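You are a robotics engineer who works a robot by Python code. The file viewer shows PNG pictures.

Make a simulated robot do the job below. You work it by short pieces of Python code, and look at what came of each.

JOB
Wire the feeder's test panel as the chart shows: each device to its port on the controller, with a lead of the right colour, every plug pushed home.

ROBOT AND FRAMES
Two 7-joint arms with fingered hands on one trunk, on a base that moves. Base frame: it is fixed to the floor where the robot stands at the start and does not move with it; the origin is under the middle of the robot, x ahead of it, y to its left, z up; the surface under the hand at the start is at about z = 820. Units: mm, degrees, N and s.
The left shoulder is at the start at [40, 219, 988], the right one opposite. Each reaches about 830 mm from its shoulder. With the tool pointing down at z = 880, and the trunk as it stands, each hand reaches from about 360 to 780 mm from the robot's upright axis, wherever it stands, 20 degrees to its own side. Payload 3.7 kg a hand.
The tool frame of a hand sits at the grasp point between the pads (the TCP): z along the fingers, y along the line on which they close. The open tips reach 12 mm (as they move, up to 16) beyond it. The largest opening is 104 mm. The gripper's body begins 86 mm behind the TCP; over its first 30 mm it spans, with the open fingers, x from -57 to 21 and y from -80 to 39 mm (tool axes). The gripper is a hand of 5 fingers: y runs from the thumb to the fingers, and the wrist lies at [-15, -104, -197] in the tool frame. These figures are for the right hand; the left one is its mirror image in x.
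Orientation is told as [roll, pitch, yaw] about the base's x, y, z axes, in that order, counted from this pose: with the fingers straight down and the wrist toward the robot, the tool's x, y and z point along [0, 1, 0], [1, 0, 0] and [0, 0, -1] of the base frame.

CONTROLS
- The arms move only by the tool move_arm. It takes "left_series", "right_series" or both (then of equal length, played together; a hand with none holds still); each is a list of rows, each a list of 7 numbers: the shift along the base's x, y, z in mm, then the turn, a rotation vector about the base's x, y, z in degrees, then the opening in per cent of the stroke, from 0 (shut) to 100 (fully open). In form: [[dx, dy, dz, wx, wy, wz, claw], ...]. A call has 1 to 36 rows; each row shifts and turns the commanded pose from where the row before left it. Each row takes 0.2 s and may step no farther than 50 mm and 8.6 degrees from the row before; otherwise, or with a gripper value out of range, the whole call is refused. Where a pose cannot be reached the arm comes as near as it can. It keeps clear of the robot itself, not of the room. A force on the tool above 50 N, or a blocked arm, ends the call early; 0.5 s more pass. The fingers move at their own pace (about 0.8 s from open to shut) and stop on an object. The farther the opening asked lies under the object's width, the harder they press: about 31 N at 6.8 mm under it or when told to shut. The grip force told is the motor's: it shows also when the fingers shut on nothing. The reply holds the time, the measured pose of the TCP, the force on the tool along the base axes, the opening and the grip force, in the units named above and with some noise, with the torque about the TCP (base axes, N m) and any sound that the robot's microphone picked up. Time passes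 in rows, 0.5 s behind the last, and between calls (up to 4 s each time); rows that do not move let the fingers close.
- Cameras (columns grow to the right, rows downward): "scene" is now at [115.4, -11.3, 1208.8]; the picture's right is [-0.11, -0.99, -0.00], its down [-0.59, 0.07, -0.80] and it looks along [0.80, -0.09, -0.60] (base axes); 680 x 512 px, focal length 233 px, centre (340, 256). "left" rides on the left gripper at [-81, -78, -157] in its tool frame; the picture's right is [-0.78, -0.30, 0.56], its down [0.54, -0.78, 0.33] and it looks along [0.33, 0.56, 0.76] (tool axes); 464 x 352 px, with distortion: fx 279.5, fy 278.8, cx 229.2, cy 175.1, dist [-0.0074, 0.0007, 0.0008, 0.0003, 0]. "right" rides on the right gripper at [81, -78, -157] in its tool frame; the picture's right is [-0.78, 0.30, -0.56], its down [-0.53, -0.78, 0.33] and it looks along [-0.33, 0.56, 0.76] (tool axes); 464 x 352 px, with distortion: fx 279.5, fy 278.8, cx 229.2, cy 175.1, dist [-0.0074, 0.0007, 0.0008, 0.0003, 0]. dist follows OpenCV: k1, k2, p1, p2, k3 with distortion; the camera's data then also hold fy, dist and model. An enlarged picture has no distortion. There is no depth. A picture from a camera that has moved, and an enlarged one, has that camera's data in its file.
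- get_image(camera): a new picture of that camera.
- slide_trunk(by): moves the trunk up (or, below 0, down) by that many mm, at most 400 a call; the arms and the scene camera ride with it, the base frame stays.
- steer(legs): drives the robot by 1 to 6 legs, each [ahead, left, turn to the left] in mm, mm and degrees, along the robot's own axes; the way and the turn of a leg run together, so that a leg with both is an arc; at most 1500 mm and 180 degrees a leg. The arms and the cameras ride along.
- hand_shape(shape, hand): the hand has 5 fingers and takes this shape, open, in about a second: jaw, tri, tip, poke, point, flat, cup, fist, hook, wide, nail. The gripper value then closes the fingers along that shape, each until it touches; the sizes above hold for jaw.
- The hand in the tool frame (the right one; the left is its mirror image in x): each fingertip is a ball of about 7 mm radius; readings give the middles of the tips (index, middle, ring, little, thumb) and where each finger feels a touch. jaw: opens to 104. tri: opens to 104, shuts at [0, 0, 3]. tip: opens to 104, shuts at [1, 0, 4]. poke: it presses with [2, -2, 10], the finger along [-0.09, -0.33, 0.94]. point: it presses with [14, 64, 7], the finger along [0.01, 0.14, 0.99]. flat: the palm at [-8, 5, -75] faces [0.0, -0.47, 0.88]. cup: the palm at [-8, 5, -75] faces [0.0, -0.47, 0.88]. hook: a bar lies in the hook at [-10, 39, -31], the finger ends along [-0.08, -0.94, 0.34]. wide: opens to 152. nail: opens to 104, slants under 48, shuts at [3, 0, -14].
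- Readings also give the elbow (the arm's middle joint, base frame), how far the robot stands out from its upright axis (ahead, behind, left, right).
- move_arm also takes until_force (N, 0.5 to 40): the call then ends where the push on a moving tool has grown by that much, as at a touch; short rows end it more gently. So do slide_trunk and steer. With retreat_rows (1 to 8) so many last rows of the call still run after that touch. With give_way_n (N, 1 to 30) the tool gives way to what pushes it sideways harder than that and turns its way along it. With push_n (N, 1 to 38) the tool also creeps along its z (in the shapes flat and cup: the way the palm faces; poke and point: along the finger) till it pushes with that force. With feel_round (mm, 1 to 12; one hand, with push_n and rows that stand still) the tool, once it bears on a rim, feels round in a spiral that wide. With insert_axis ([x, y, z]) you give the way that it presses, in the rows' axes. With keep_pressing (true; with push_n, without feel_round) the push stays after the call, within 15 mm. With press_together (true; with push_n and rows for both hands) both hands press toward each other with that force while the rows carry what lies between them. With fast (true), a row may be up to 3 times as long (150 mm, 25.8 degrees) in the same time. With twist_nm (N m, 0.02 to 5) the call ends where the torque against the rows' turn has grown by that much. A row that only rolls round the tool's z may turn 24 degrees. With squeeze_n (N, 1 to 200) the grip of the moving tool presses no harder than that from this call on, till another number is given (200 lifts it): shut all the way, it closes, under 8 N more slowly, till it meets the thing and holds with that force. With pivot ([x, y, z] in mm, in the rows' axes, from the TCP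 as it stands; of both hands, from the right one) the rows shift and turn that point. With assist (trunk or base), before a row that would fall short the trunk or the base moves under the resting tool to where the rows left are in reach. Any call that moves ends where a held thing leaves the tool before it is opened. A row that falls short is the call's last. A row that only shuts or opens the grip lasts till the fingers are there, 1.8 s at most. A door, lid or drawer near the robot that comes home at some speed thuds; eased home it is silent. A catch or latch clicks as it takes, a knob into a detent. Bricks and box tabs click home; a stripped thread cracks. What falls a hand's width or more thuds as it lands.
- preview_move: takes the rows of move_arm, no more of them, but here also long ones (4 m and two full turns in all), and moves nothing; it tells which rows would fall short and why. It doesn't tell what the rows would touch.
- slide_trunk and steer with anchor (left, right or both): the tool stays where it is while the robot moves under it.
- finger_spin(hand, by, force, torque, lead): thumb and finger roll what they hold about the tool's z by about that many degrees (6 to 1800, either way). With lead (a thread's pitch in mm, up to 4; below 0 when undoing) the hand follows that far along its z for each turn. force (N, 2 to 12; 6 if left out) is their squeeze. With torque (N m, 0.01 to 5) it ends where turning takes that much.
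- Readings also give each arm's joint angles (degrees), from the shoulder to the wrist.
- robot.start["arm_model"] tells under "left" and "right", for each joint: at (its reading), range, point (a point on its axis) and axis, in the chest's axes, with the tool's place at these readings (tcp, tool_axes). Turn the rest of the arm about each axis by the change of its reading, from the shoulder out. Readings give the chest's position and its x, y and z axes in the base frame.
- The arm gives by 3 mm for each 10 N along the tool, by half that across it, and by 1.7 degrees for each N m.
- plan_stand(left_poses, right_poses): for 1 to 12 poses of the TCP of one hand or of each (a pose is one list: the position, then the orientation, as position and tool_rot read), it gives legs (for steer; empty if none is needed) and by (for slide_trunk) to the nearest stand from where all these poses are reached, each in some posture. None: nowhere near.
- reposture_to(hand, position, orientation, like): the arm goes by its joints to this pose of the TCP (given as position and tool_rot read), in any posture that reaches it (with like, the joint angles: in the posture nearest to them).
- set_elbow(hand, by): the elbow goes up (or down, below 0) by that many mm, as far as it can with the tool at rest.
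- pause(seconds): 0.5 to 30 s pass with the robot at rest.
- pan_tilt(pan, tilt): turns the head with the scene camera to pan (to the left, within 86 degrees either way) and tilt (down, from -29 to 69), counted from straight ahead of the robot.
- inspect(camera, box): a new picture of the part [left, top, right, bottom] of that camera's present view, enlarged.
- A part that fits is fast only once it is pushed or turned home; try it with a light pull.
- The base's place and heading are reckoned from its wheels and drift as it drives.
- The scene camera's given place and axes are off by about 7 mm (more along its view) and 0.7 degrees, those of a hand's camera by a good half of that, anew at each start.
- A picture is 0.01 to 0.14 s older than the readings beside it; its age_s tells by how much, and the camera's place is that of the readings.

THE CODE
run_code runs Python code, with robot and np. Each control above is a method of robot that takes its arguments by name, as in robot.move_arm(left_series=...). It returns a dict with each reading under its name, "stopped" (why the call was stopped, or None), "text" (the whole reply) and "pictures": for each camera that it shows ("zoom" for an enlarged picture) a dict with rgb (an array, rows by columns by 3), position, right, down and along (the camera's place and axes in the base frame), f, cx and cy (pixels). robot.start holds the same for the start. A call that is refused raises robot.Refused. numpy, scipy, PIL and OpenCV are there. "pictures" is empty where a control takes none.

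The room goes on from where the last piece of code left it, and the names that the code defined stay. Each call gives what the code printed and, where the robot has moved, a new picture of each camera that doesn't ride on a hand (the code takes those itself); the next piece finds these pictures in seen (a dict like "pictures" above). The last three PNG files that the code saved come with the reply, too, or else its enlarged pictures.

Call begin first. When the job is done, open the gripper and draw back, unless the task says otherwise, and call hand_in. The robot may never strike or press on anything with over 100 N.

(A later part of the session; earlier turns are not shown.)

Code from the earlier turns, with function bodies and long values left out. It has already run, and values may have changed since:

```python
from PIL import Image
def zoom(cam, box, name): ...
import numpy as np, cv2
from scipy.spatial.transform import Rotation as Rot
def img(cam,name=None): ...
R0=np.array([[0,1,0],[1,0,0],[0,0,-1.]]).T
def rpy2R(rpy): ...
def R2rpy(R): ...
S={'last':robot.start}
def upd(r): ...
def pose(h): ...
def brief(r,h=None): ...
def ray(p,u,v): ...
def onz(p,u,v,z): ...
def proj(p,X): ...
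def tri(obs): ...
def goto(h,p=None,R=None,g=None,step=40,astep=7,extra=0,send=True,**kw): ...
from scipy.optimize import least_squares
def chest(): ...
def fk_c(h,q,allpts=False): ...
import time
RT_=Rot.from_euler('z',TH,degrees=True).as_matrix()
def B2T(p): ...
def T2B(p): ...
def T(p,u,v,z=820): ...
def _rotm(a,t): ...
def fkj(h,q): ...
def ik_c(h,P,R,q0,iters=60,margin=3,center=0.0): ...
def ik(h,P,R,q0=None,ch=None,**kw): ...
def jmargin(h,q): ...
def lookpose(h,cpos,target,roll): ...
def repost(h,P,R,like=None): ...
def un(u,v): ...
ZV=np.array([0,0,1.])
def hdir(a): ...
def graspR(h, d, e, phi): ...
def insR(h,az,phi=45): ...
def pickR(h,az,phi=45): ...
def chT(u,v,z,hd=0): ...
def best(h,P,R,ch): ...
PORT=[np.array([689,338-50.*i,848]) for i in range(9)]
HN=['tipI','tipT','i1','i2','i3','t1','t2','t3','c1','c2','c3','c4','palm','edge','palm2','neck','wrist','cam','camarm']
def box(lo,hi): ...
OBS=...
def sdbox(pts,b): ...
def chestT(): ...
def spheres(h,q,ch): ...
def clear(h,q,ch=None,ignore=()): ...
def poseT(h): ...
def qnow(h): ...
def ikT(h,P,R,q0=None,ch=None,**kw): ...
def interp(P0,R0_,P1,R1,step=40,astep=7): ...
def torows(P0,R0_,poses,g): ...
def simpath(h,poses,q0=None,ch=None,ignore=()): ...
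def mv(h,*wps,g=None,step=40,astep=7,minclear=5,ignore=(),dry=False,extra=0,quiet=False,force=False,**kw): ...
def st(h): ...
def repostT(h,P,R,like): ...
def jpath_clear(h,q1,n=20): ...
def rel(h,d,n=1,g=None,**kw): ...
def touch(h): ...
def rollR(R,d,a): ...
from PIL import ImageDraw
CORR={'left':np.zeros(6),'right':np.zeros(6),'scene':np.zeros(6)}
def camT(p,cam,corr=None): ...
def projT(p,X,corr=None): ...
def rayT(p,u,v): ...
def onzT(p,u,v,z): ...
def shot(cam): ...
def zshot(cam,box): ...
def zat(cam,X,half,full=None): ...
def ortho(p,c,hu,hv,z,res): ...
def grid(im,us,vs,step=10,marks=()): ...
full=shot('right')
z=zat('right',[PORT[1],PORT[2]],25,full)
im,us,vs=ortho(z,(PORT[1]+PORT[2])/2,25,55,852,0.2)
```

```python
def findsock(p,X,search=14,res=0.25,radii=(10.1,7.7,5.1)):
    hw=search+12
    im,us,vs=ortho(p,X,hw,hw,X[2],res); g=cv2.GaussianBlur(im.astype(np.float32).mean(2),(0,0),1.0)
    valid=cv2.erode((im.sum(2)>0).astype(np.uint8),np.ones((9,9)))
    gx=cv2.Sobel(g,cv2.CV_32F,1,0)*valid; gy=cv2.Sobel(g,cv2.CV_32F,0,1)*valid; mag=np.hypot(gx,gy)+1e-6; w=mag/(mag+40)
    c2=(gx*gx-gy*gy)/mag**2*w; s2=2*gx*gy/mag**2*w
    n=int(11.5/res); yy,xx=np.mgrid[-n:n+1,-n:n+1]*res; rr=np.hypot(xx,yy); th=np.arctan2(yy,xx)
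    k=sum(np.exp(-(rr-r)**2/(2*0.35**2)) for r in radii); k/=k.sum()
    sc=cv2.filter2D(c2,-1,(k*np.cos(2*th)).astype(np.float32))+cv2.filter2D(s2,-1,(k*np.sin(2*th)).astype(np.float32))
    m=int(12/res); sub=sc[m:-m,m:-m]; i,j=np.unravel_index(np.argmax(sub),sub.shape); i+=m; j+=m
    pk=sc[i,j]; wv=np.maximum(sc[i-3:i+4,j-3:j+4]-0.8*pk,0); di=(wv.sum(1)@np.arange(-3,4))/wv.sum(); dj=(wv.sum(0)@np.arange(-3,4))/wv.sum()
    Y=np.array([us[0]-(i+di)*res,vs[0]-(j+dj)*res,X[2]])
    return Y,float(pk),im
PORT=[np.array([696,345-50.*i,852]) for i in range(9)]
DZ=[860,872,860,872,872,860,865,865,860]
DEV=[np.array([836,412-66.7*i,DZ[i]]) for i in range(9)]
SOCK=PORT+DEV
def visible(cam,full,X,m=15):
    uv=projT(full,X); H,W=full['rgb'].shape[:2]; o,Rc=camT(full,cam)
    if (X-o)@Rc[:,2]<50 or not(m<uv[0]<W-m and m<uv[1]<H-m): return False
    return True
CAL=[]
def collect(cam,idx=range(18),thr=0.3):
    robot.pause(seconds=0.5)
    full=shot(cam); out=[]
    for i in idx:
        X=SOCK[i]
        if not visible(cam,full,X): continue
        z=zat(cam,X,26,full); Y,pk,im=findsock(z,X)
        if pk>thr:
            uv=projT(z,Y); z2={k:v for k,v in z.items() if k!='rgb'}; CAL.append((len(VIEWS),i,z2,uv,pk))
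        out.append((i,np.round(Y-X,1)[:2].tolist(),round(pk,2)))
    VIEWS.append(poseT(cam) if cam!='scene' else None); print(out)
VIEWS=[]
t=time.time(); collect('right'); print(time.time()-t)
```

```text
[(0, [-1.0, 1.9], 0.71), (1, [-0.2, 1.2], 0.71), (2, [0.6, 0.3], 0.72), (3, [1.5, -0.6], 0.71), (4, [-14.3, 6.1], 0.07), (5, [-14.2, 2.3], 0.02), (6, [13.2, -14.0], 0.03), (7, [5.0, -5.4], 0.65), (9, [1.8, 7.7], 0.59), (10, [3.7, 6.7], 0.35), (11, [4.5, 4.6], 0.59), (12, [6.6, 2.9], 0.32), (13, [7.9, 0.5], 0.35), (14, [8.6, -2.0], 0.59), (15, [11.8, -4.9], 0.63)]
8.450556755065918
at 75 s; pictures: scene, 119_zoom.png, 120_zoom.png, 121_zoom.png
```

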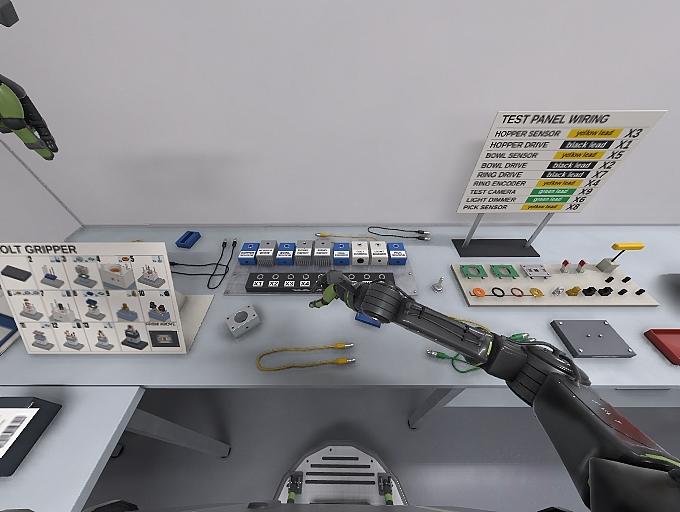

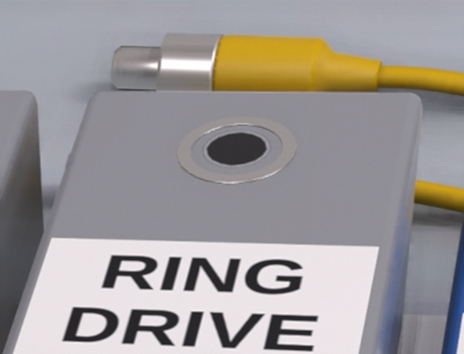

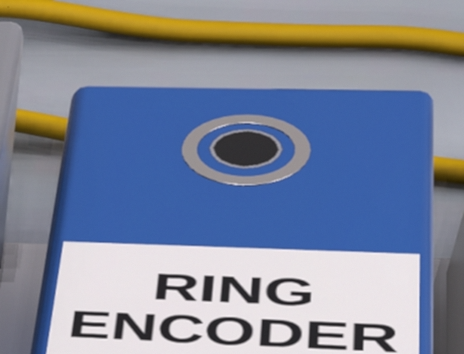

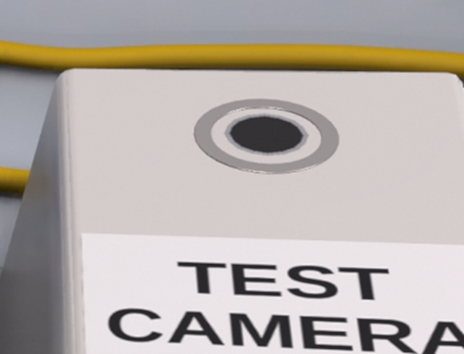

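```python
SOCK=[p+[0.9*i-1,-0.9*i+1.9,0] for i,p in enumerate(PORT)]+[p+[1.4*i+1.8,-2*i+8,0] for i,p in enumerate(DEV)]
RD=R0.copy()
for P,R in [([600,270,960],pickR('right',65)),([600,-30,1000],pickR('right',100)),([620,60,1000],pickR('right',100,75)),([600,20,1020],graspR('right',[0,.5,-.87],[1,-1,0],45)),([660,130,1000],insR('right',-10)),([680,-50,1000],insR('right',5,35))]:
    mv('right',(P,R)); collect('right')
img('right','a.png');
```

```text
sim {'err': np.float64(0.1), 'jm': 16, 'dj': 9, 'clear': (56.9, 'edge', 'posts'), 'q': array([ 44.,  -7., -65.,  87.,  -6., -75., 112.])}
right T [600.7 272.1 957.3] F [ 0.1 -0.1 -1.2] w 29.7 gf 0.1 q [ 46.  -5. -68.  87.  -4. -75. 116.] clr (94.9, 'tipT', 'alu')
[(0, [0.2, -2.4], 0.72), (1, [-0.1, -2.4], 0.72), (2, [-0.4, -2.5], 0.38), (3, [12.1, 10.5], 0.13), (4, [-13.5, 9.7], 0.02), (5, [2.8, -10.9], 0.04), (6, [-1.5, -3.5], 0.73), (9, [0.2, -4.0], 0.62), (10, [0.3, -3.6], 0.39), (11, [-0.6, -3.8], 0.6), (12, [-0.5, -3.9], 0.36), (13, [-1.0, -4.3], 0.37), (14, [-1.9, -4.6], 0.6), (15, [-0.8, -6.1], 0.62), (16, [-1.2, -7.0], 0.63)]
sim {'err': np.float64(0.2), 'jm': 26, 'dj': 19, 'clear': (55.8, 'c3', 'posts'), 'q': array([ 57.,  54., -65., 103.,  84., -37.,  44.])}
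right T [ 600.5  -32.7 1002.7] F [-0.5  0.2  0.6] w 29.8 gf 0.1 q [ 57.  54. -64. 103.  84. -38.  44.] clr (71.3, 'tipT', 'posts')
[(0, [-2.5, 0.8], 0.7), (1, [-2.7, 1.3], 0.69), (2, [-3.0, 1.8], 0.7), (3, [-3.2, 2.3], 0.7), (4, [-3.4, 2.8], 0.72), (5, [-3.6, 3.1], 0.71), (6, [-3.9, 3.3], 0.19), (7, [11.5, -2.6], 0.09), (8, [-10.4, -3.9], 0.08), (9, [-3.9, 0.8], 0.58), (10, [-4.0, 2.2], 0.33), (11, [-4.5, 2.7], 0.59), (12, [-4.7, 3.7], 0.32), (13, [-5.0, 4.4], 0.32), (14, [-5.8, 4.5], 0.6), (15, [-4.8, 5.6], 0.57), (16, [13.5, -14.0], 0.04), (17, [-6.8, 5.2], 0.19)]
sim {'err': np.float64(0.1), 'jm': 39, 'dj': 10, 'clear': (68.1, 'tipT', 'posts'), 'q': array([ 73.,  30., -76., 101.,  51., -67.,  66.])}
right T [619.3  60.7 999.3] F [-1.2  0.2  0.3] w 29.8 gf 0.0 q [ 73.  30. -76. 102.  51. -67.  67.] clr (73.2, 'tipT', 'posts')
[(0, [-1.2, -1.5], 0.71), (1, [-1.6, -0.8], 0.7), (2, [-2.0, -0.3], 0.72), (3, [-2.3, 0.2], 0.72), (4, [-2.6, 0.6], 0.72), (5, [-3.0, 0.9], 0.72), (6, [-3.3, 1.1], 0.72), (7, [-14.1, 7.6], 0.05), (8, [-8.5, -14.1], 0.04), (10, [-3.1, -1.7], 0.36), (11, [-4.0, -1.1], 0.59), (12, [-4.2, -0.2], 0.35), (13, [-4.6, 0.5], 0.37), (14, [-5.3, 0.8], 0.61), (15, [-14.1, -13.8], 0.1), (16, [-14.2, 14.2], 0.04), (17, [-11.1, 14.4], 0.01)]
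sim {'err': np.float64(0.0), 'jm': 21, 'dj': 5, 'clear': (70.0, 'tipT', 'posts'), 'q': array([ 75.,  41., -88., 123.,  16., -61.,  50.])}
right T [ 600.5   19.5 1020.7] F [ 0.   0.6 -0.6] w 29.8 gf 0.1 q [ 75.  42. -88. 123.  16. -62.  50.] clr (82.3, 'tipT', 'posts')
[(1, [-1.3, -2.6], 0.7), (2, [-1.4, -1.6], 0.69), (3, [-1.6, -0.9], 0.69), (4, [-1.7, -0.3], 0.71), (5, [-1.9, 0.1], 0.71), (6, [-2.0, 0.3], 0.73), (7, [-2.2, 0.3], 0.73), (8, [-2.3, 0.3], 0.73), (10, [-1.0, -2.5], 0.33), (11, [-1.4, -1.7], 0.57), (12, [-1.0, -0.5], 0.31), (13, [-1.1, 0.1], 0.29), (14, [-1.6, 0.1], 0.59), (15, [0.4, 0.0], 0.59), (16, [-11.8, 13.8], 0.14), (17, [-1.7, -0.9], 0.56)]
sim {'err': np.float64(0.0), 'jm': 24, 'dj': 6, 'clear': (77.0, 'tipT', 'posts'), 'q': array([  89.,   19., -104.,   96.,   35.,  -42.,   12.])}
right T [ 659.8  130.  1000.8] F [0.7 0.6 0.4] w 29.7 gf 0.0 q [  90.   19. -104.   96.   34.  -42.   13.] clr (114.8, 't1', 'posts')
[(0, [-0.7, -0.6], 0.69), (1, [-1.1, -0.4], 0.7), (2, [-1.4, -0.3], 0.7), (3, [-1.8, -0.2], 0.71), (4, [-2.2, -0.1], 0.73), (5, [-2.6, -0.2], 0.71), (6, [-3.0, -0.3], 0.72), (9, [2.1, 1.1], 0.55), (10, [2.5, 1.8], 0.32), (11, [1.2, 0.9], 0.55), (12, [1.5, 0.9], 0.36), (13, [0.8, 0.2], 0.42), (14, [-0.4, -0.7], 0.6)]
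sim {'err': np.float64(0.1), 'jm': 22, 'dj': 42, 'clear': (94.9, 'tipT', 'posts'), 'q': array([  96.,   43., -110.,   89.,  118.,  -28.,  -79.])}
right T [ 681.4  -49.3 1000.2] F [-0.   1.1  0.3] w 29.8 gf 0.2 q [  95.   43. -109.   89.  116.  -28.  -77.] clr (104.0, 'tipI', 'posts')
[(0, [-1.8, -1.0], 0.66), (1, [-2.3, -0.2], 0.66), (2, [-2.8, 0.6], 0.68), (3, [-3.3, 1.3], 0.69), (4, [-3.8, 1.9], 0.69), (5, [-4.3, 2.4], 0.71), (6, [-4.8, 2.8], 0.72), (7, [-5.2, 3.1], 0.72), (8, [-5.8, 3.3], 0.73), (9, [-1.5, 1.8], 0.49), (10, [-1.6, 3.8], 0.26), (11, [-2.5, 3.6], 0.53), (12, [-2.8, 4.9], 0.29), (13, [-3.4, 5.2], 0.28), (14, [-4.5, 4.9], 0.56), (15, [-3.6, 5.8], 0.59), (16, [-4.0, 5.4], 0.53)]
at 90 s; pictures: scene, a.png
```

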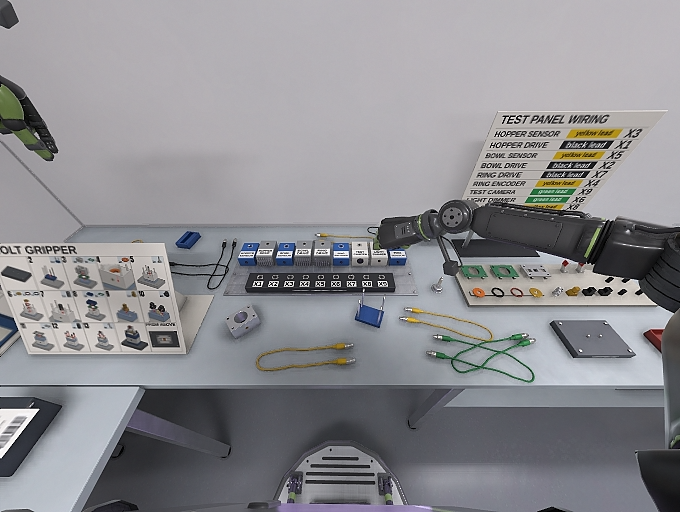

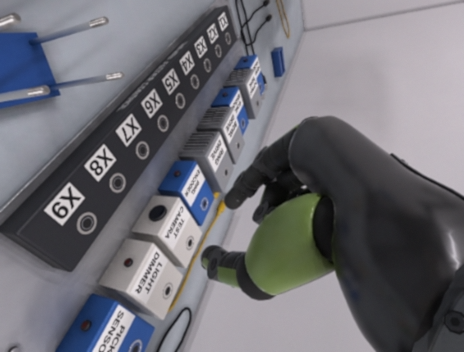

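```python
def panelpts(x):
    # x: u0,v0,ang,pitchP,zP, du,dv,pitchD, zblue,zgrey,zwhite
    a=np.radians(x[2]); ev=np.array([np.sin(a),-np.cos(a),0]); eu=np.array([np.cos(a),np.sin(a),0]); o=np.array([x[0],x[1],0])
    zs=[8,9,8,9,9,8,10,10,8]
    return [o+ev*x[3]*(i-4)+ZV*x[4] for i in range(9)]+[o+eu*x[5]+ev*(x[6]+x[7]*(i-4))+ZV*x[zs[i]] for i in range(9)]
x0=np.array([696,145,1,50,852,140,0,66.7,860,872,865.])
def res(y):
    pts=panelpts(y[6:17]); out=[]
    for vi,i,z,uv,pk in CAL:
        o,_=camT(z,'right'); out+=list((projT(z,pts[i],y[:6])-uv)/z['f']*np.linalg.norm(pts[i]-o))
    return np.r_[out,y[:3]/8,y[3:6]/1.0]
sol=least_squares(res,np.r_[np.zeros(6),x0],loss='soft_l1'); rr=res(sol.x)[:-6].reshape(-1,2)
with np.printoptions(precision=2):
    print(sol.x, rr.std())
    for vi in range(len(VIEWS)):
        k=[j for j,c in enumerate(CAL) if c[0]==vi]; print(vi,rr[k].mean(0),rr[k].std(0))
    for i in range(18):
        k=[j for j,c in enumerate(CAL) if c[1]==i]; print(i,len(k),rr[k].mean(0),end='; ')
    print(np.sqrt(np.diag(np.linalg.inv(sol.jac.T@sol.jac)))*0.5)
```

```text
[  0.81   2.48  -0.08   0.26  -0.03   0.29 693.46 141.87   0.4   50.15 855.81 138.94  -0.06  67.14 866.2  878.25 872.16] 0.37095093571058435
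0 [-0.33 -0.07] [0.17 0.18]
1 [ 0.09 -0.28] [0.23 0.16]
2 [0.4  0.06] [0.18 0.06]
3 [-0.12  0.53] [0.4  0.15]
4 [-0.07 -0.53] [0.2  0.58]
5 [-0.15  0.21] [0.19 0.26]
6 [0.18 0.05] [0.1  0.14]
0 6 [-0.01  0.11]; 1 7 [ 0.05 -0.16]; 2 7 [ 0.07 -0.16]; 3 6 [ 0.05 -0.05]; 4 5 [0.16 0.03]; 5 5 [0.19 0.07]; 6 5 [ 0.04 -0.01]; 7 3 [-0.36  0.13]; 8 2 [-0.19  0.34]; 9 5 [-0.02  0.06]; 10 6 [-0.11 -0.11]; 11 7 [-0.01 -0.11]; 12 6 [-0.01 -0.07]; 13 5 [0.01 0.09]; 14 7 [0.01 0.01]; 15 5 [0.07 0.01]; 16 2 [-0.15 -0.1 ]; 17 1 [-0.29  0.54]; [0.33 0.3  0.33 0.04 0.04 0.04 0.18 0.19 0.05 0.05 0.22 0.25 0.16 0.06 0.24 0.25 0.31]
at 90 s; pictures: none, as the robot has not moved
```

```python
CORR['right']=sol.x[:6].copy(); PX=sol.x[6:17].copy(); SOCK=panelpts(PX); print(np.array(SOCK))
OBS['ctrl']=box([648,-95,820],[720,380,857]); OBS['dev']=box([772,-160,820],[855,442,879])
mv('right',([620,-100,1020],pickR('right',80,70)),([540,-170,900],pickR('right',75)))
def look(cam,c,hu=45,hv=60,z=827.7,res=0.2,name='a.png',marks=()):
    c=np.array([c[0],c[1],z],float); p=zat(cam,[c+[a*hu,b*hv,0] for a in(-1,1) for b in (-1,1)],0)
    im,us,vs=ortho(p,c,hu,hv,z,res)
    if name: grid(im,us,vs,marks=marks).save(name)
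    return p,im,us,vs
robot.pause(seconds=0.5)
p,im,us,vs=look('right',[556,-125]); img('right','b.png');
```

```text
[[ 692.1  342.5  855.8]
 [ 692.4  292.3  855.8]
 [ 692.8  242.2  855.8]
 [ 693.1  192.   855.8]
 [ 693.5  141.9  855.8]
 [ 693.8   91.7  855.8]
 [ 694.2   41.6  855.8]
 [ 694.5   -8.6  855.8]
 [ 694.9  -58.7  855.8]
 [ 830.5  411.5  866.2]
 [ 831.   344.3  878.3]
 [ 831.5  277.2  866.2]
 [ 831.9  210.   878.3]
 [ 832.4  142.9  878.3]
 [ 832.9   75.8  866.2]
 [ 833.3    8.6  872.2]
 [ 833.8  -58.5  872.2]
 [ 834.3 -125.7  866.2]]
sim {'err': np.float64(0.2), 'jm': 9, 'dj': 30, 'clear': (70.9, 'tipI', 'table'), 'q': array([ 57.,  77., -94., 113.,   1., -14., 132.])}
right T [ 538.5 -169.9  900.9] F [0.1 0.6 0.9] w 29.8 gf 0.1 q [ 58.  77. -95. 114.   2. -14. 131.] clr (72.8, 'tipI', 'table')
at 96 s; pictures: scene, a.png, b.png
```

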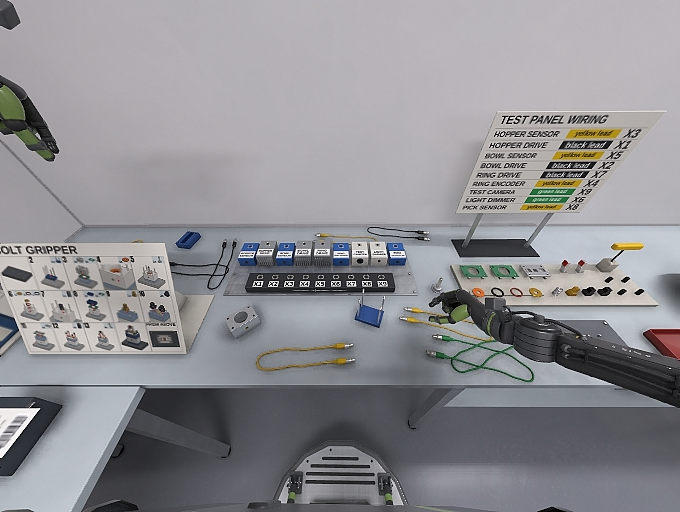

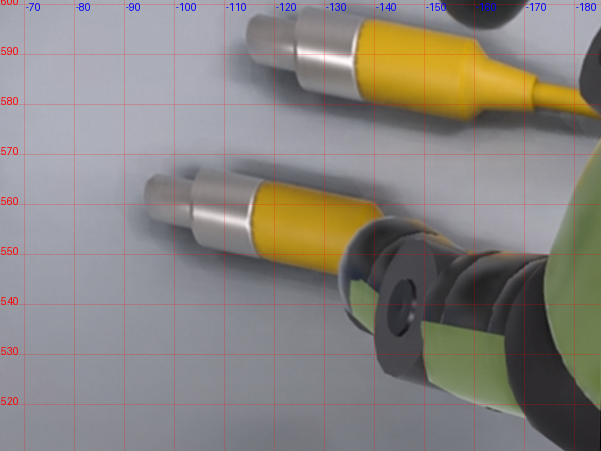

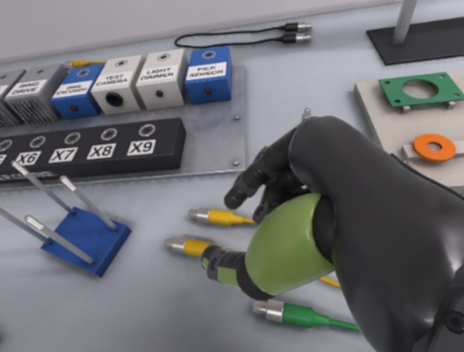

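```python
IGN_PICK=[(n,'table') for n in HN if n not in('cam','wrist','neck')]
def tips(h): 
    f=np.array(S['last'][h+'_fingertips']); return f[0],f[4]
def down_and_grip(h,tip,az,s_=30,phi=45,g=23,off=0,ro=2,sq=None,z0=846,lift=0.3):
    a=hdir(az); R=pickR(h,az,phi)
    R=rollR(R,a,ro if h=='right' else -ro)
    P=np.array([tip[0],tip[1],0.])-a*s_+R[:,1]*[1,1,0]*off
    cur=poseT(h)[0]
    mv(h,(P+ZV*max(cur[2],z0),R),g=g,quiet=True,ignore=IGN_PICK)
    mv(h,(P+ZV*z0,R),g=g,quiet=True,ignore=IGN_PICK,extra=1)
    e=P-poseT(h)[0]; e[2]=-(z0-829)
    r=rel(h,e,n=int((z0-829)/2),until_force=2.5); print('down',poseT(h)[0],'aim',P[:2],touch(h),bool(r['stopped']))
    if lift: rel(h,[0,0,lift])
    r=rel(h,[0,0,0],g=0,**({} if sq is None else dict(squeeze_n=sq))); r=upd(robot.pause(seconds=0.5)); st(h); print(tips(h))
down_and_grip('right',[561,-94],80,off=-1.5)
zz=zat('right',poseT('right')[0],40); Image.fromarray(zz['rgb']).save('a.png')
r=rel('right',[0,0,40],n=5); st('right'); print(tips('right'))
zz=zat('right',poseT('right')[0],40); Image.fromarray(zz['rgb']).save('b.png')
zz=zat('scene',poseT('right')[0],50); Image.fromarray(zz['rgb']).save('c.png')
```

```text
down [ 555.9 -124.7  832.6] aim [ 554.3 -123.3] [[-4.6, 19.5, 11.3], None, None, None, None] True
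right T [ 555.5 -123.9  834.7] F [0.5 0.6 4.2] w 7.4 gf 31.2 q [ 48.  64. -88. 102.   1. -11. 128.] clr (7.4, 'tipI', 'table')
  > right_touch: [[0.0, 5.1, 4.2], -, -, -, [-1.1, -7.0, 2.6]]
(array([1.2, 9. , 3.3]), array([ 0. , -9.3,  1.9]))
right T [ 555.8 -123.1  871.1] F [ 0.1  0.1 -0.2] w 7.2 gf 14.2 q [ 58.  68. -95. 108.   9. -13. 124.] clr (44.6, 'tipI', 'table')
  > right_touch: [[2.5, 3.9, 5.3], -, -, -, [-0.3, -6.2, 4.0]]
(array([4. , 7.2, 3.9]), array([ -0.5, -11.4,   2.2]))
at 106 s; pictures: scene, a.png, b.png, c.png
```

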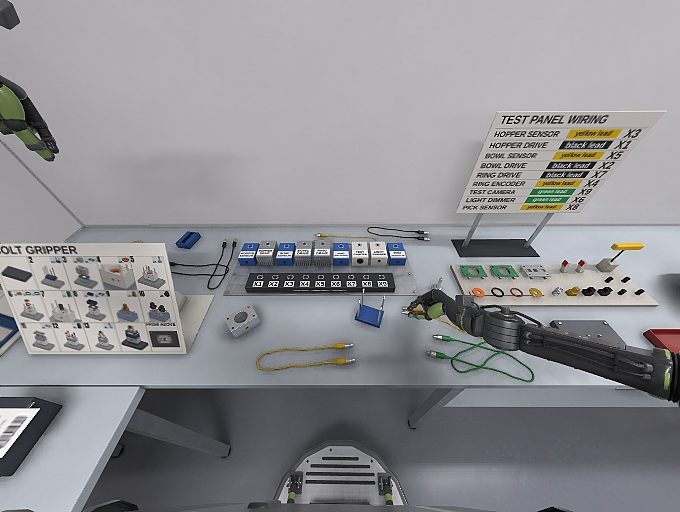

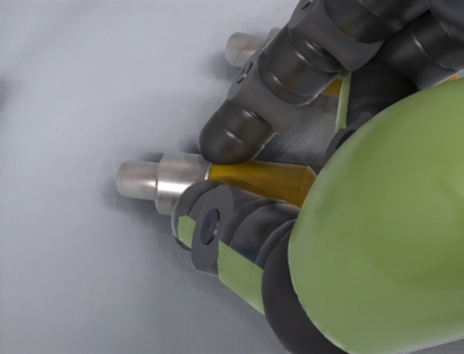

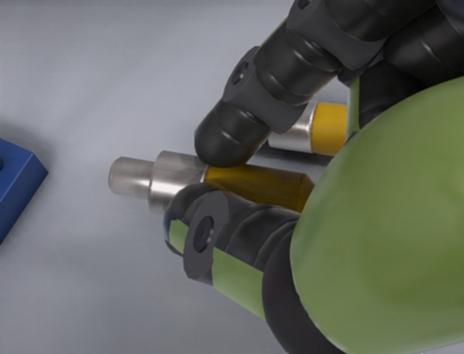

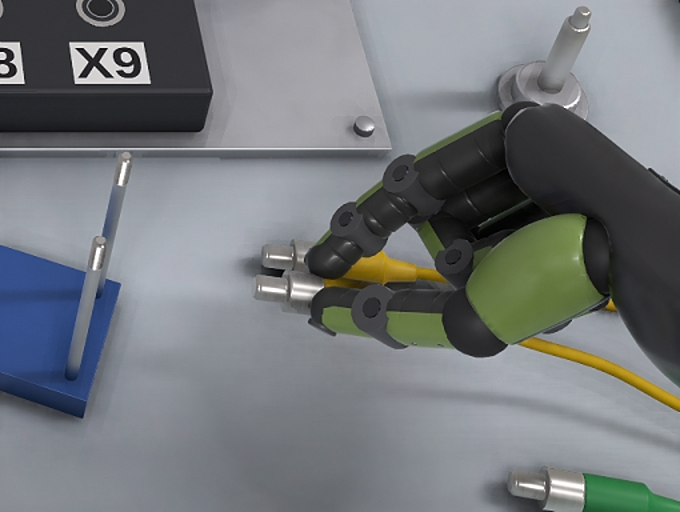

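```python
def calib_scene(idx=range(18),thr=0.28):
    full=shot('scene'); obs=[]
    for i in idx:
        X=SOCK[i]
        if not visible('scene',full,X): continue
        z=zat('scene',X,30,full); Y,pk,im=findsock(z,X)
        if pk>thr: obs.append((i,z,projT(z,Y)))
    def res(y):
        out=[]
        for i,z,uv in obs:
            o,_=camT(z,'scene'); out+=list((projT(z,SOCK[i],y)-uv)/z['f']*np.linalg.norm(SOCK[i]-o))
        return np.r_[np.array(out)/0.3,y[:3]/7,y[3:]/0.7]
    so=least_squares(res,CORR['scene'],loss='soft_l1'); CORR['scene']=so.x
    print(len(obs),np.round(so.x,2).tolist(),res(so.x)[:-6].std()*0.3)
calib_scene()
def plug_edges(o,tip,d):
    # returns 3D edge points and 3D tangents of the plug seen from o
    pts=[];tan=[];w=[]
    view=tip-d*25-o; view/=np.linalg.norm(view); n=np.cross(d,view); n/=np.linalg.norm(n); b=np.cross(n,d); b=-b if b@view>0 else b   # b toward camera
    for s0,s1,r,k in [(1.5,8.5,4.5,6),(11,21,7.5,8),(23,45,7.25,12)]:
        for sg in (-1,1):
            for s_ in np.linspace(s0,s1,k): pts.append(tip-d*s_+sg*r*n); tan.append(d); w.append(1)
    front=(d@view)<0   # tip face is visible
    for s_,r,side,ths in [(0,4.0,-1 if front else 1,np.linspace(-55,55,6)),(10,7.4,1,np.linspace(-75,75,8)),(22,7.4,1,np.linspace(-70,70,8))]:
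        for t in np.radians(ths):
            pts.append(tip-d*s_+r*(np.cos(t)*b*side+np.sin(t)*n)); tan.append(-np.sin(t)*b*side+np.cos(t)*n); w.append(1)
    return np.array(pts),np.array(tan)
def prep(p,X,sig_mm):
    o,_=camT(p,p['cam']); sg=max(0.7,sig_mm*p['f']/np.linalg.norm(X-o))
    g=np.log(p['rgb'].astype(np.float32)+25); g=cv2.GaussianBlur(g,(0,0),1.0)
    gx=cv2.Sobel(g,cv2.CV_32F,1,0); gy=cv2.Sobel(g,cv2.CV_32F,0,1)
    a=(gx*gx-gy*gy).sum(2); b=(2*gx*gy).sum(2); m=np.sqrt((gx*gx+gy*gy).sum(2))+1e-6; w=m/(m+0.35)/m**2
    return cv2.GaussianBlur(a*w,(0,0),sg),cv2.GaussianBlur(b*w,(0,0),sg)
from scipy.ndimage import map_coordinates
from scipy.optimize import minimize
def escore(p,F,tip,d):
    o,_=camT(p,p['cam']); P,Tn=plug_edges(o,tip,d); uv=projT(p,P); t=projT(p,P+0.5*Tn)-uv; th=2*np.arctan2(t[:,1],t[:,0])
    co=[uv[:,1],uv[:,0]]
    return float(np.mean(-(map_coordinates(F[0],co,order=1)*np.cos(th)+map_coordinates(F[1],co,order=1)*np.sin(th))))
def fitplug(ps,par2pose,x0,spread,prior=None,n=500,seed=0):
    rng=np.random.default_rng(seed); x0=np.array(x0,float); spread=np.array(spread,float); X=par2pose(x0)[0]
    def mk(sig):
        Fs=[prep(p,X,sig) for p in ps]
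        return lambda x: -sum(escore(p,F,*par2pose(x)) for p,F in zip(ps,Fs))+(prior(x) if prior else 0)
    f=mk(0.8); c=[x0]+[x0+spread*rng.uniform(-1,1,len(x0)) for _ in range(n)]; c.sort(key=f)
    f2=mk(0.25); outs=[]
    for x in c[:5]:
        for ff,sc in ((f,0.15),(f2,0.05)):
            x=minimize(ff,x,method='Nelder-Mead',options=dict(initial_simplex=np.vstack([x,x+np.diag(spread*sc)]),xatol=0.05,fatol=1e-4,maxfev=250)).x
        outs.append((f2(x),x))
    outs.sort(key=lambda t:t[0]); return outs[0][1],-outs[0][0]
def overlay(p,tip,d,extra=()):
    o,_=camT(p,p['cam']); I=Image.fromarray(p['rgb']); D=ImageDraw.Draw(I)
    for u,v in projT(p,plug_edges(o,tip,d)[0]): D.ellipse([u-1,v-1,u+1,v+1],fill=(255,0,0))
    for X in extra:
        u,v=projT(p,X); D.ellipse([u-1,v-1,u+1,v+1],fill=(0,255,255))
    return I
def side(*Is,name='a.png'):
    Is=[Image.fromarray(I) if isinstance(I,np.ndarray) else I for I in Is]
    H=min(I.height for I in Is); Is=[I.resize((int(I.width*H/I.height),H),Image.LANCZOS) for I in Is]
    O=Image.new('RGB',(sum(I.width for I in Is),H)); x=0
    for I in Is: O.paste(I,(x,0)); x+=I.width
    O.save(name)
def inhand_par(h):
    P,R=poseT(h); sx=1 if h=='right' else -1
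    def loc(x):  # along, depth(e), y, phi, psi
        ph,ps=np.radians(x[3]),np.radians(x[4]); d=np.array([sx*np.sin(ph)*np.cos(ps),np.sin(ps),np.cos(ph)*np.cos(ps)]); e=np.array([-sx*np.cos(ph),0,np.sin(ph)])
        return d*x[0]+e*x[1]+np.array([0,x[2],0]),d
    def f(x):
        t,d=loc(x); return P+R@t,R@d
    return f,loc
upd(robot.pause(seconds=0.5))
f,loc=inhand_par('right'); x0=[30,6,-2,45,0]
ps=[zat(c,f(x0)[0]-f(x0)[1]*20,35) for c in ('right','scene')]
x,sc=fitplug(ps,f,x0,[4,6,3,12,6]); print(x,sc,tips('right'))
side(*[overlay(p,*f(x)) for p in ps])
```

```text
9 [2.62, -4.3, -9.18, 0.55, -0.36, -0.12] 0.05800640814563773
[ 26.5  -3.9 -13.7  33.7   5.4] 0.5250620142282469 (array([3. , 8.3, 4.1]), array([  2.9, -12.4,   2.4]))
at 106 s; pictures: scene, a.png
```

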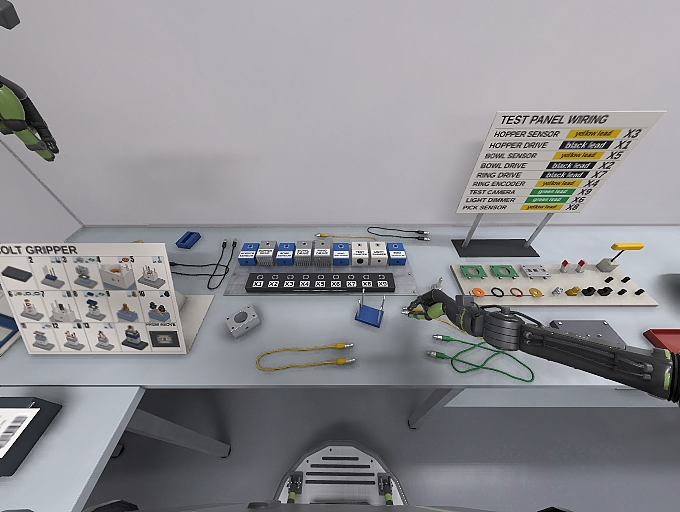

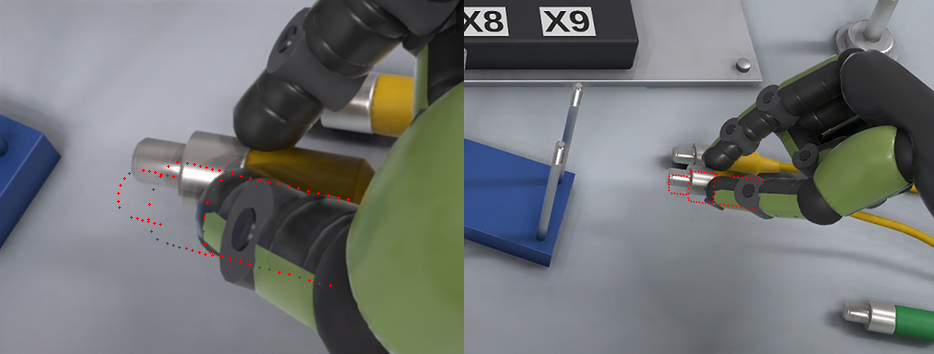

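```python
for p in ps:
    x,sc=fitplug([p],f,x0,[6,8,2,20,6],prior=lambda x:0.002*(x[2]+1)**2,n=1500); print(x,sc)
    p['ov']=overlay(p,*f(x),extra=[poseT('right')[0]+poseT('right')[1]@t for t in tips('right')])
big=zat('right',f(x0)[0]-f(x0)[1]*15,24)
side(ps[0]['ov'],big['rgb'],name='a.png'); 
bs=zat('scene',f(x0)[0]-f(x0)[1]*15,24); side(ps[1]['ov'],name='b.png')
```

```text
[28.3 10.   0.6 58.1 -8.1] 0.2701393084352729
[23.6 13.3 -0.9 53.1  2.1] 0.3668656427597475
at 106 s; pictures: a.png, b.png
```

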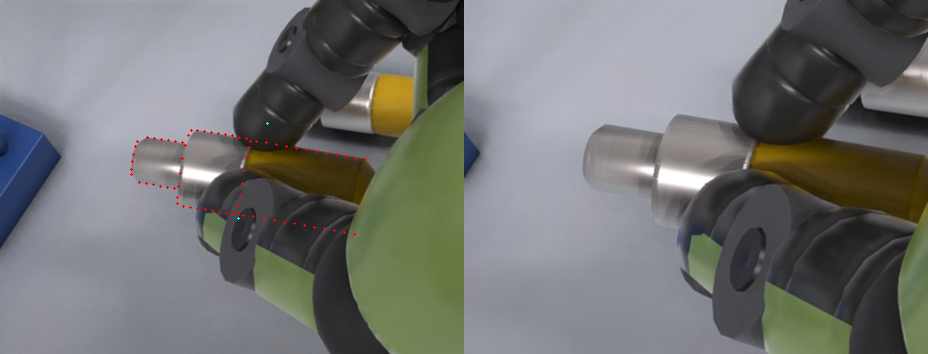

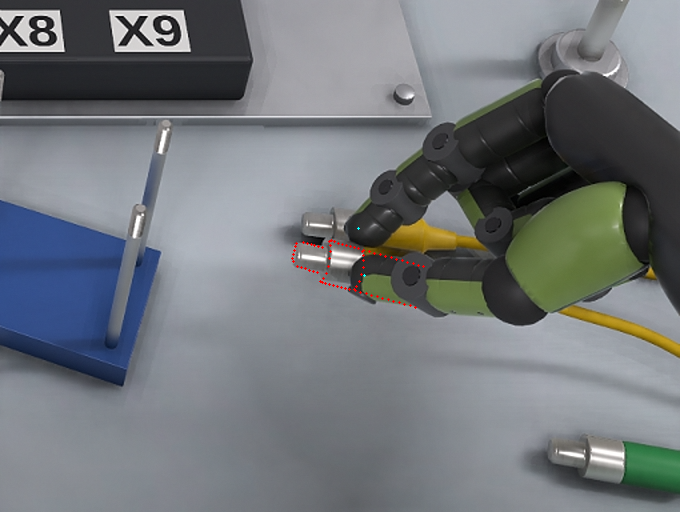

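```python
r=rel('right',[0,0,-28],n=4); r=rel('right',[0,0,-12],n=6,until_force=2); st('right')
r=rel('right',[0,0,0],g=22); r=rel('right',[0,0,50],n=3)
mv('right',([535,-165,900],pickR('right',80,60)),quiet=True)
r=upd(robot.hand_shape(shape='nail',hand='right')); r=rel('right',[0,0,0],g=24); upd(robot.pause(seconds=0.5)); st('right'); print(S['last']['right_fingertips'])
p,im,us,vs=look('right',[565,-125]); zz=zat('scene',poseT('right')[0],70); side(zz['rgb'],img('right')['rgb'],name='b.png')
```

```text
right T [ 555.7 -125.1  834.8] F [0.1 0.4 1.4] w 7.4 gf 17.5 q [ 47.  64. -88. 102.   3. -11. 126.] clr (6.1, 'tipI', 'table')
  > right_touch: [[0.9, 4.6, 5.4], -, -, -, [2.3, -6.9, 3.5]]
  > stopped in row 6 (right hand): the force on the tool changed by as much as was asked; the commanded pose now lies on the row's line, as far along as the tool got
right T [ 533.1 -166.2  898.7] F [-0.1 -1.3 -0.1] w 25.0 gf 0.0 q [  76.   74. -109.  118.   26.  -27.  102.] clr (69.8, 'tipI', 'table')
[[1.9, 20.1, -14.6], [-8.5, -4.2, -47.2], [-25.2, -7.3, -55.0], [-36.0, -8.0, -61.6], [2.9, -19.8, -15.4]]
at 117 s; pictures: scene, a.png, b.png
```

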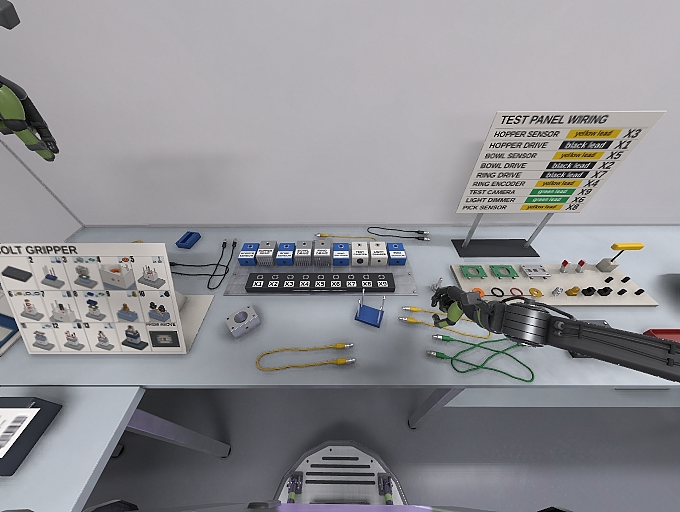

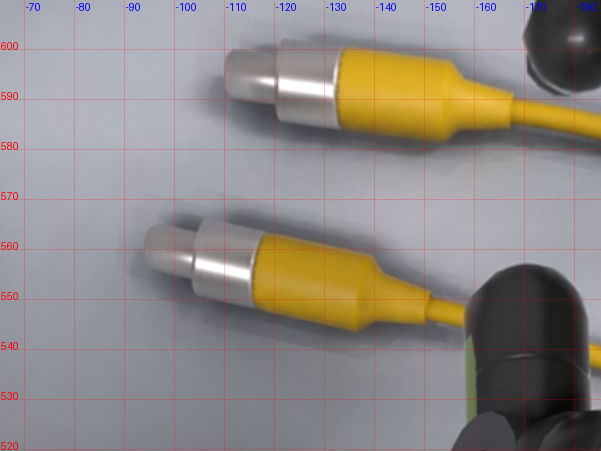

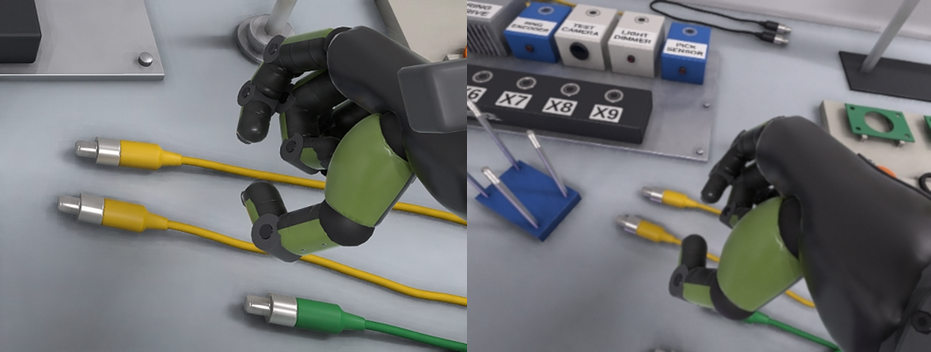

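```python
def lying_par(z=827.5):
    return lambda x:(np.array([x[0],x[1],z]),hdir(x[2]))
xl,sc=fitplug([p],lying_par(),[560.5,-94,79],[3,3,5],n=200); print(xl,sc)
PIN={'tip':np.array([0.5,0,3.]),'nail':np.array([2.5,0,-15.])}
def pinch(h): return PIN[S['last'][h+'_shape']]*([1,1,1] if h=='right' else [-1,1,1])
IGN_PICK=[(n,'table') for n in HN if n not in('cam','wrist','neck')]
def down(h,tip,az,s_=30,phi=45,g=23,off=0,ro=0,z0=850):
    a=hdir(az); R=rollR(pickR(h,az,phi),a,ro if h=='right' else -ro)
    P=np.array([tip[0],tip[1],0.])-a*s_+R[:,1]*[1,1,0]*off-R@pinch(h)
    cur=poseT(h)[0]
    mv(h,(P+ZV*max(cur[2]-P[2],z0),R),g=g,quiet=True,ignore=IGN_PICK)
    mv(h,(P+ZV*z0,R),g=g,quiet=True,ignore=IGN_PICK,extra=1)
    e=P-poseT(h)[0]; e[2]=-(z0-824)
    r=rel(h,e,n=int((z0-824)/2),until_force=2.5); Pn,Rn=poseT(h); print('down pinch at',Pn+Rn@pinch(h),'err',(Pn-P)[:2],touch(h),bool(r['stopped']))
down('right',xl[:2],xl[2],s_=32,phi=60,g=25,off=-1)
print(tips('right'))
r=rel('right',[0,0,0],g=0,n=4,squeeze_n=8,push_n=3,insert_axis=[0,0,-1]); st('right'); print(tips('right'))
z1=zat('right',poseT('right')[0],35)
r=rel('right',[0,0,32],n=4); upd(robot.pause(seconds=1)); st('right'); print(tips('right'))
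z2=zat('right',poseT('right')[0],35); z3=zat('scene',poseT('right')[0],40); side(z1['rgb'],z2['rgb'],name='a.png'); side(z3['rgb'],name='b.png')
```

```text
[560.8 -96.2  77.1] 0.5057482723883538
down pinch at [ 554.  -126.8  839.5] err [1.4 0.4] [[-2.5, 35.7, -14.2], None, None, None, None] True
(array([  1.1,  19.6, -12.8]), array([  2.7, -20.7, -15. ]))
right T [ 554.9 -121.6  825.4] F [-0.1  0.2  3.4] w 0.1 gf 4.9 q [  63.   60. -104.  108.    7.  -32.  122.] clr (-1.6, 'tipT', 'table')
  > right_touch: [-, -, -, -, [0.9, -4.2, -11.6]]
(array([  4.8,   3.2, -14.9]), array([  2.4, -10.2, -16. ]))
right T [ 554.9 -123.6  833.4] F [ 0.4  0.8 -0.9] w 0.1 gf 7.9 q [  63.   61. -104.  110.    8.  -32.  120.] clr (6.1, 'tipT', 'table')
(array([  5.5,   1.6, -15.2]), array([  2.6,  -7.7, -16.2]))
at 125 s; pictures: scene, a.png, b.png
```

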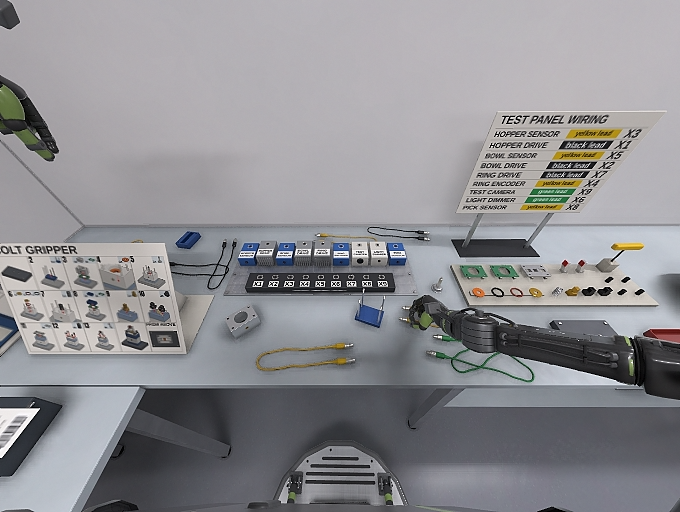

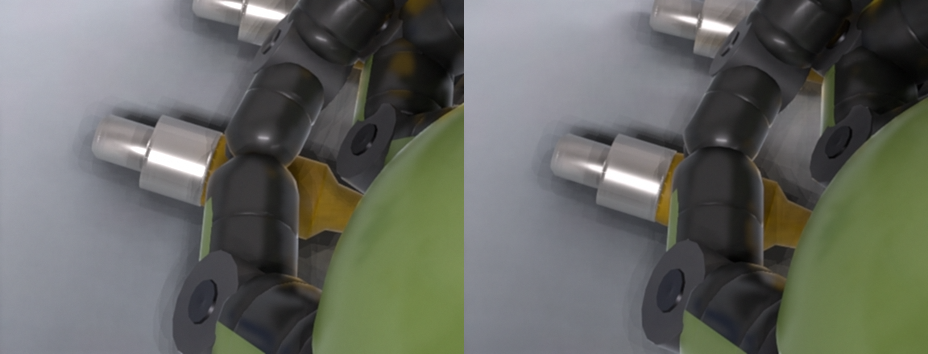

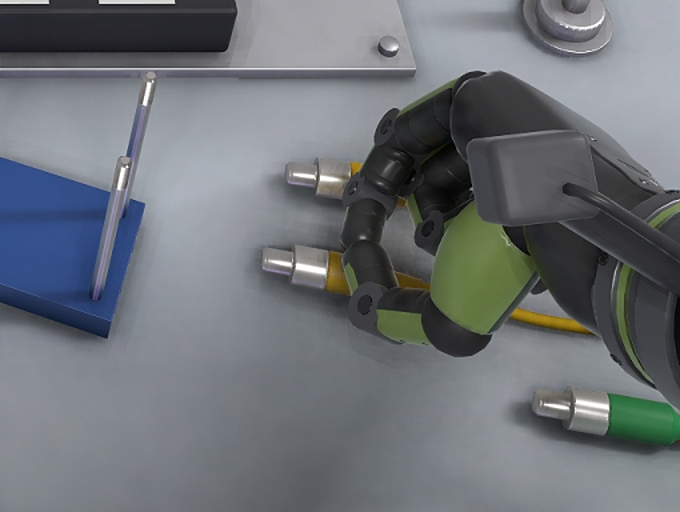

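```python
r=rel('right',[0,0,50],n=3); mv('right',([535,-165,900],pickR('right',80,45)),quiet=True)
r=upd(robot.hand_shape(shape='tip',hand='right')); r=rel('right',[0,0,0],g=45); upd(robot.pause(seconds=0.5))
p,im,us,vs=look('right',[565,-125],name='c.png')
xl,sc=fitplug([p],lying_par(),[560.5,-95,79],[5,5,10],n=400); print(xl,sc)
down('right',xl[:2],xl[2],s_=31,phi=45,g=22,off=-1,ro=1)
r=rel('right',[0,0,0],g=0,n=5,squeeze_n=8,push_n=4,insert_axis=[0,0,-1]); st('right'); print(tips('right'))
z1=zat('right',poseT('right')[0],35)
r=rel('right',[0,0,32],n=4); upd(robot.pause(seconds=1)); st('right'); print(tips('right'))
z2=zat('right',poseT('right')[0],35); z3=zat('scene',poseT('right')[0],40); side(z1['rgb'],z2['rgb'],name='a.png'); side(z3['rgb'],name='b.png')
```

```text
[559.9 -97.3  78.1] 0.5139368225355004
down pinch at [ 550.7 -126.6  830.9] err [-1.8  0.9] [[-4.8, 18.5, 11.9], None, None, None, None] True
right T [ 550.8 -129.6  830.8] F [-1.6 -1.   3.9] w 10.0 gf 8.0 q [ 44.  65. -85. 103.  -5. -13. 132.] clr (3.8, 'tipI', 'table')
  > right_touch: [[-0.2, 7.2, 4.8], -, -, -, [0.1, -9.1, 4.2]]
(array([ 1.4, 11.4,  4.7]), array([  1.2, -13.1,   3.1]))
right T [ 550.2 -129.   862.2] F [ 0.3  0.8 -0.7] w 11.2 gf 3.7 q [ 52.  68. -90. 108.   2. -15. 128.] clr (35.1, 'tipI', 'table')
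  > right_touch: [[0.4, 7.3, 4.1], -, -, -, [0.1, -6.4, 2.3]]
(array([ 1.5, 12. ,  3.7]), array([  0.1, -13.2,   4.1]))
at 140 s; pictures: scene, c.png, a.png, b.png
```

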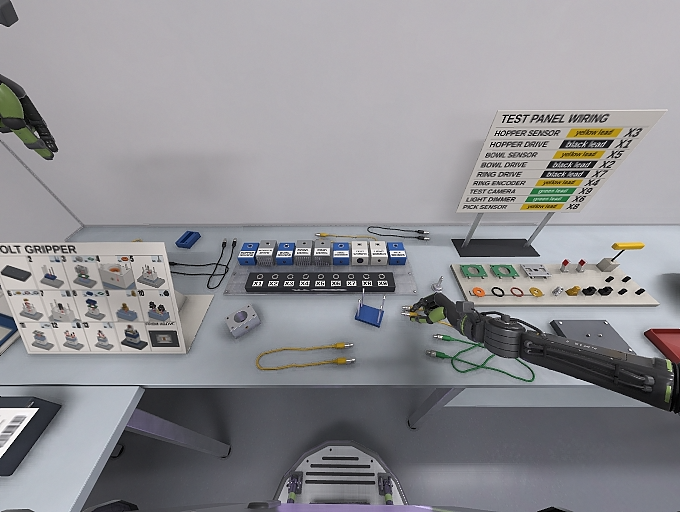

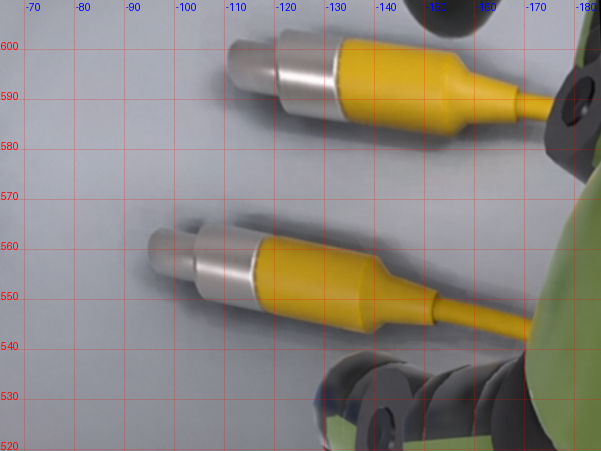

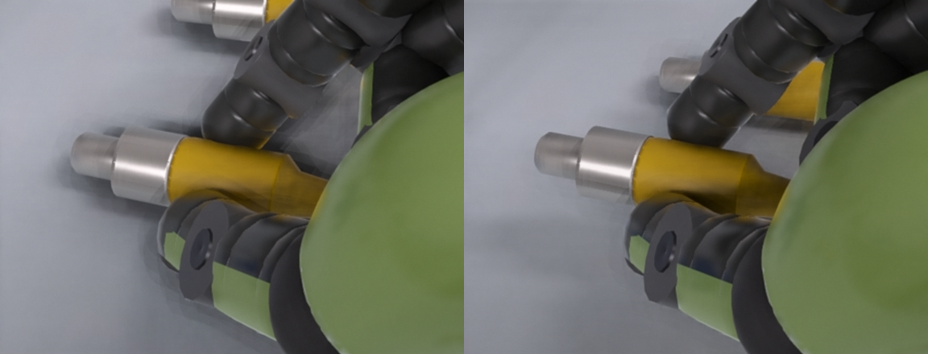

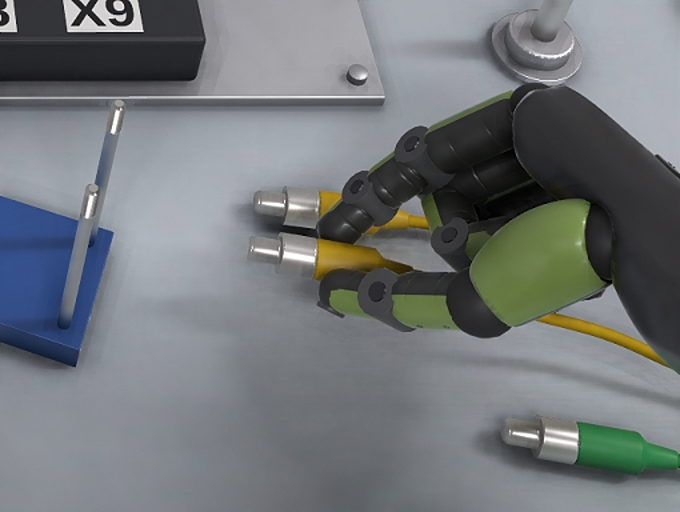

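```python
def measure(h,x0=[33,3,0,45,0],spread=[5,5,1.5,15,6],name='a.png',cams=None,show=True):
    f,loc=inhand_par(h); c=f(x0)[0]-f(x0)[1]*18
    ps=[zat(cam,c,28 if cam!='scene' else 35) for cam in (cams or [h])]
    ti,tt=tips(h); ym=(ti[1]+tt[1])/2
    def prior(x):
        t,d=loc(x); yc=t[1]-d[1]*x[0]
        return 0.01*(yc-ym)**2+0.0003*x[4]**2
    x,sc=fitplug(ps,f,x0,spread,prior=prior,n=700); print('inhand',x,round(sc,2),'w',S['last'][h+'_grip_width'],'gf',S['last'][h+'_gripper_force'])
    ov=[overlay(p,*f(x)) for p in ps]
    if name: side(*ov,name=name)
    return x,ov
x,o1=measure('right',name=None)
ovs=o1
for sq in (15,30):
    r=rel('right',[0,0,0],g=0,n=4,squeeze_n=sq); upd(robot.pause(seconds=1)); print(touch('right'),tips('right'))
    x,o=measure('right',x,name=None); ovs+=o
side(*ovs)
```

```text
inhand [33.4  3.7  0.5 49.  -2.5] 0.35 w 11.2 gf 3.7
[[1.0, 6.6, 3.9], None, None, None, [1.4, -7.6, 2.5]] (array([ 0.9, 11. ,  4. ]), array([  1.1, -12.9,   3.4]))
inhand [33.9  3.3  0.2 49.7 -3.7] 0.35 w 10.9 gf 6.5
[[1.3, 7.2, 4.0], None, None, None, [0.8, -7.8, 2.7]] (array([ 0.9, 11. ,  4. ]), array([  0. , -11.7,   3.2]))
inhand [34.   4.8  1.  49.4 -2.6] 0.35 w 8.8 gf 13.8
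at 144 s; pictures: scene, a.png
```

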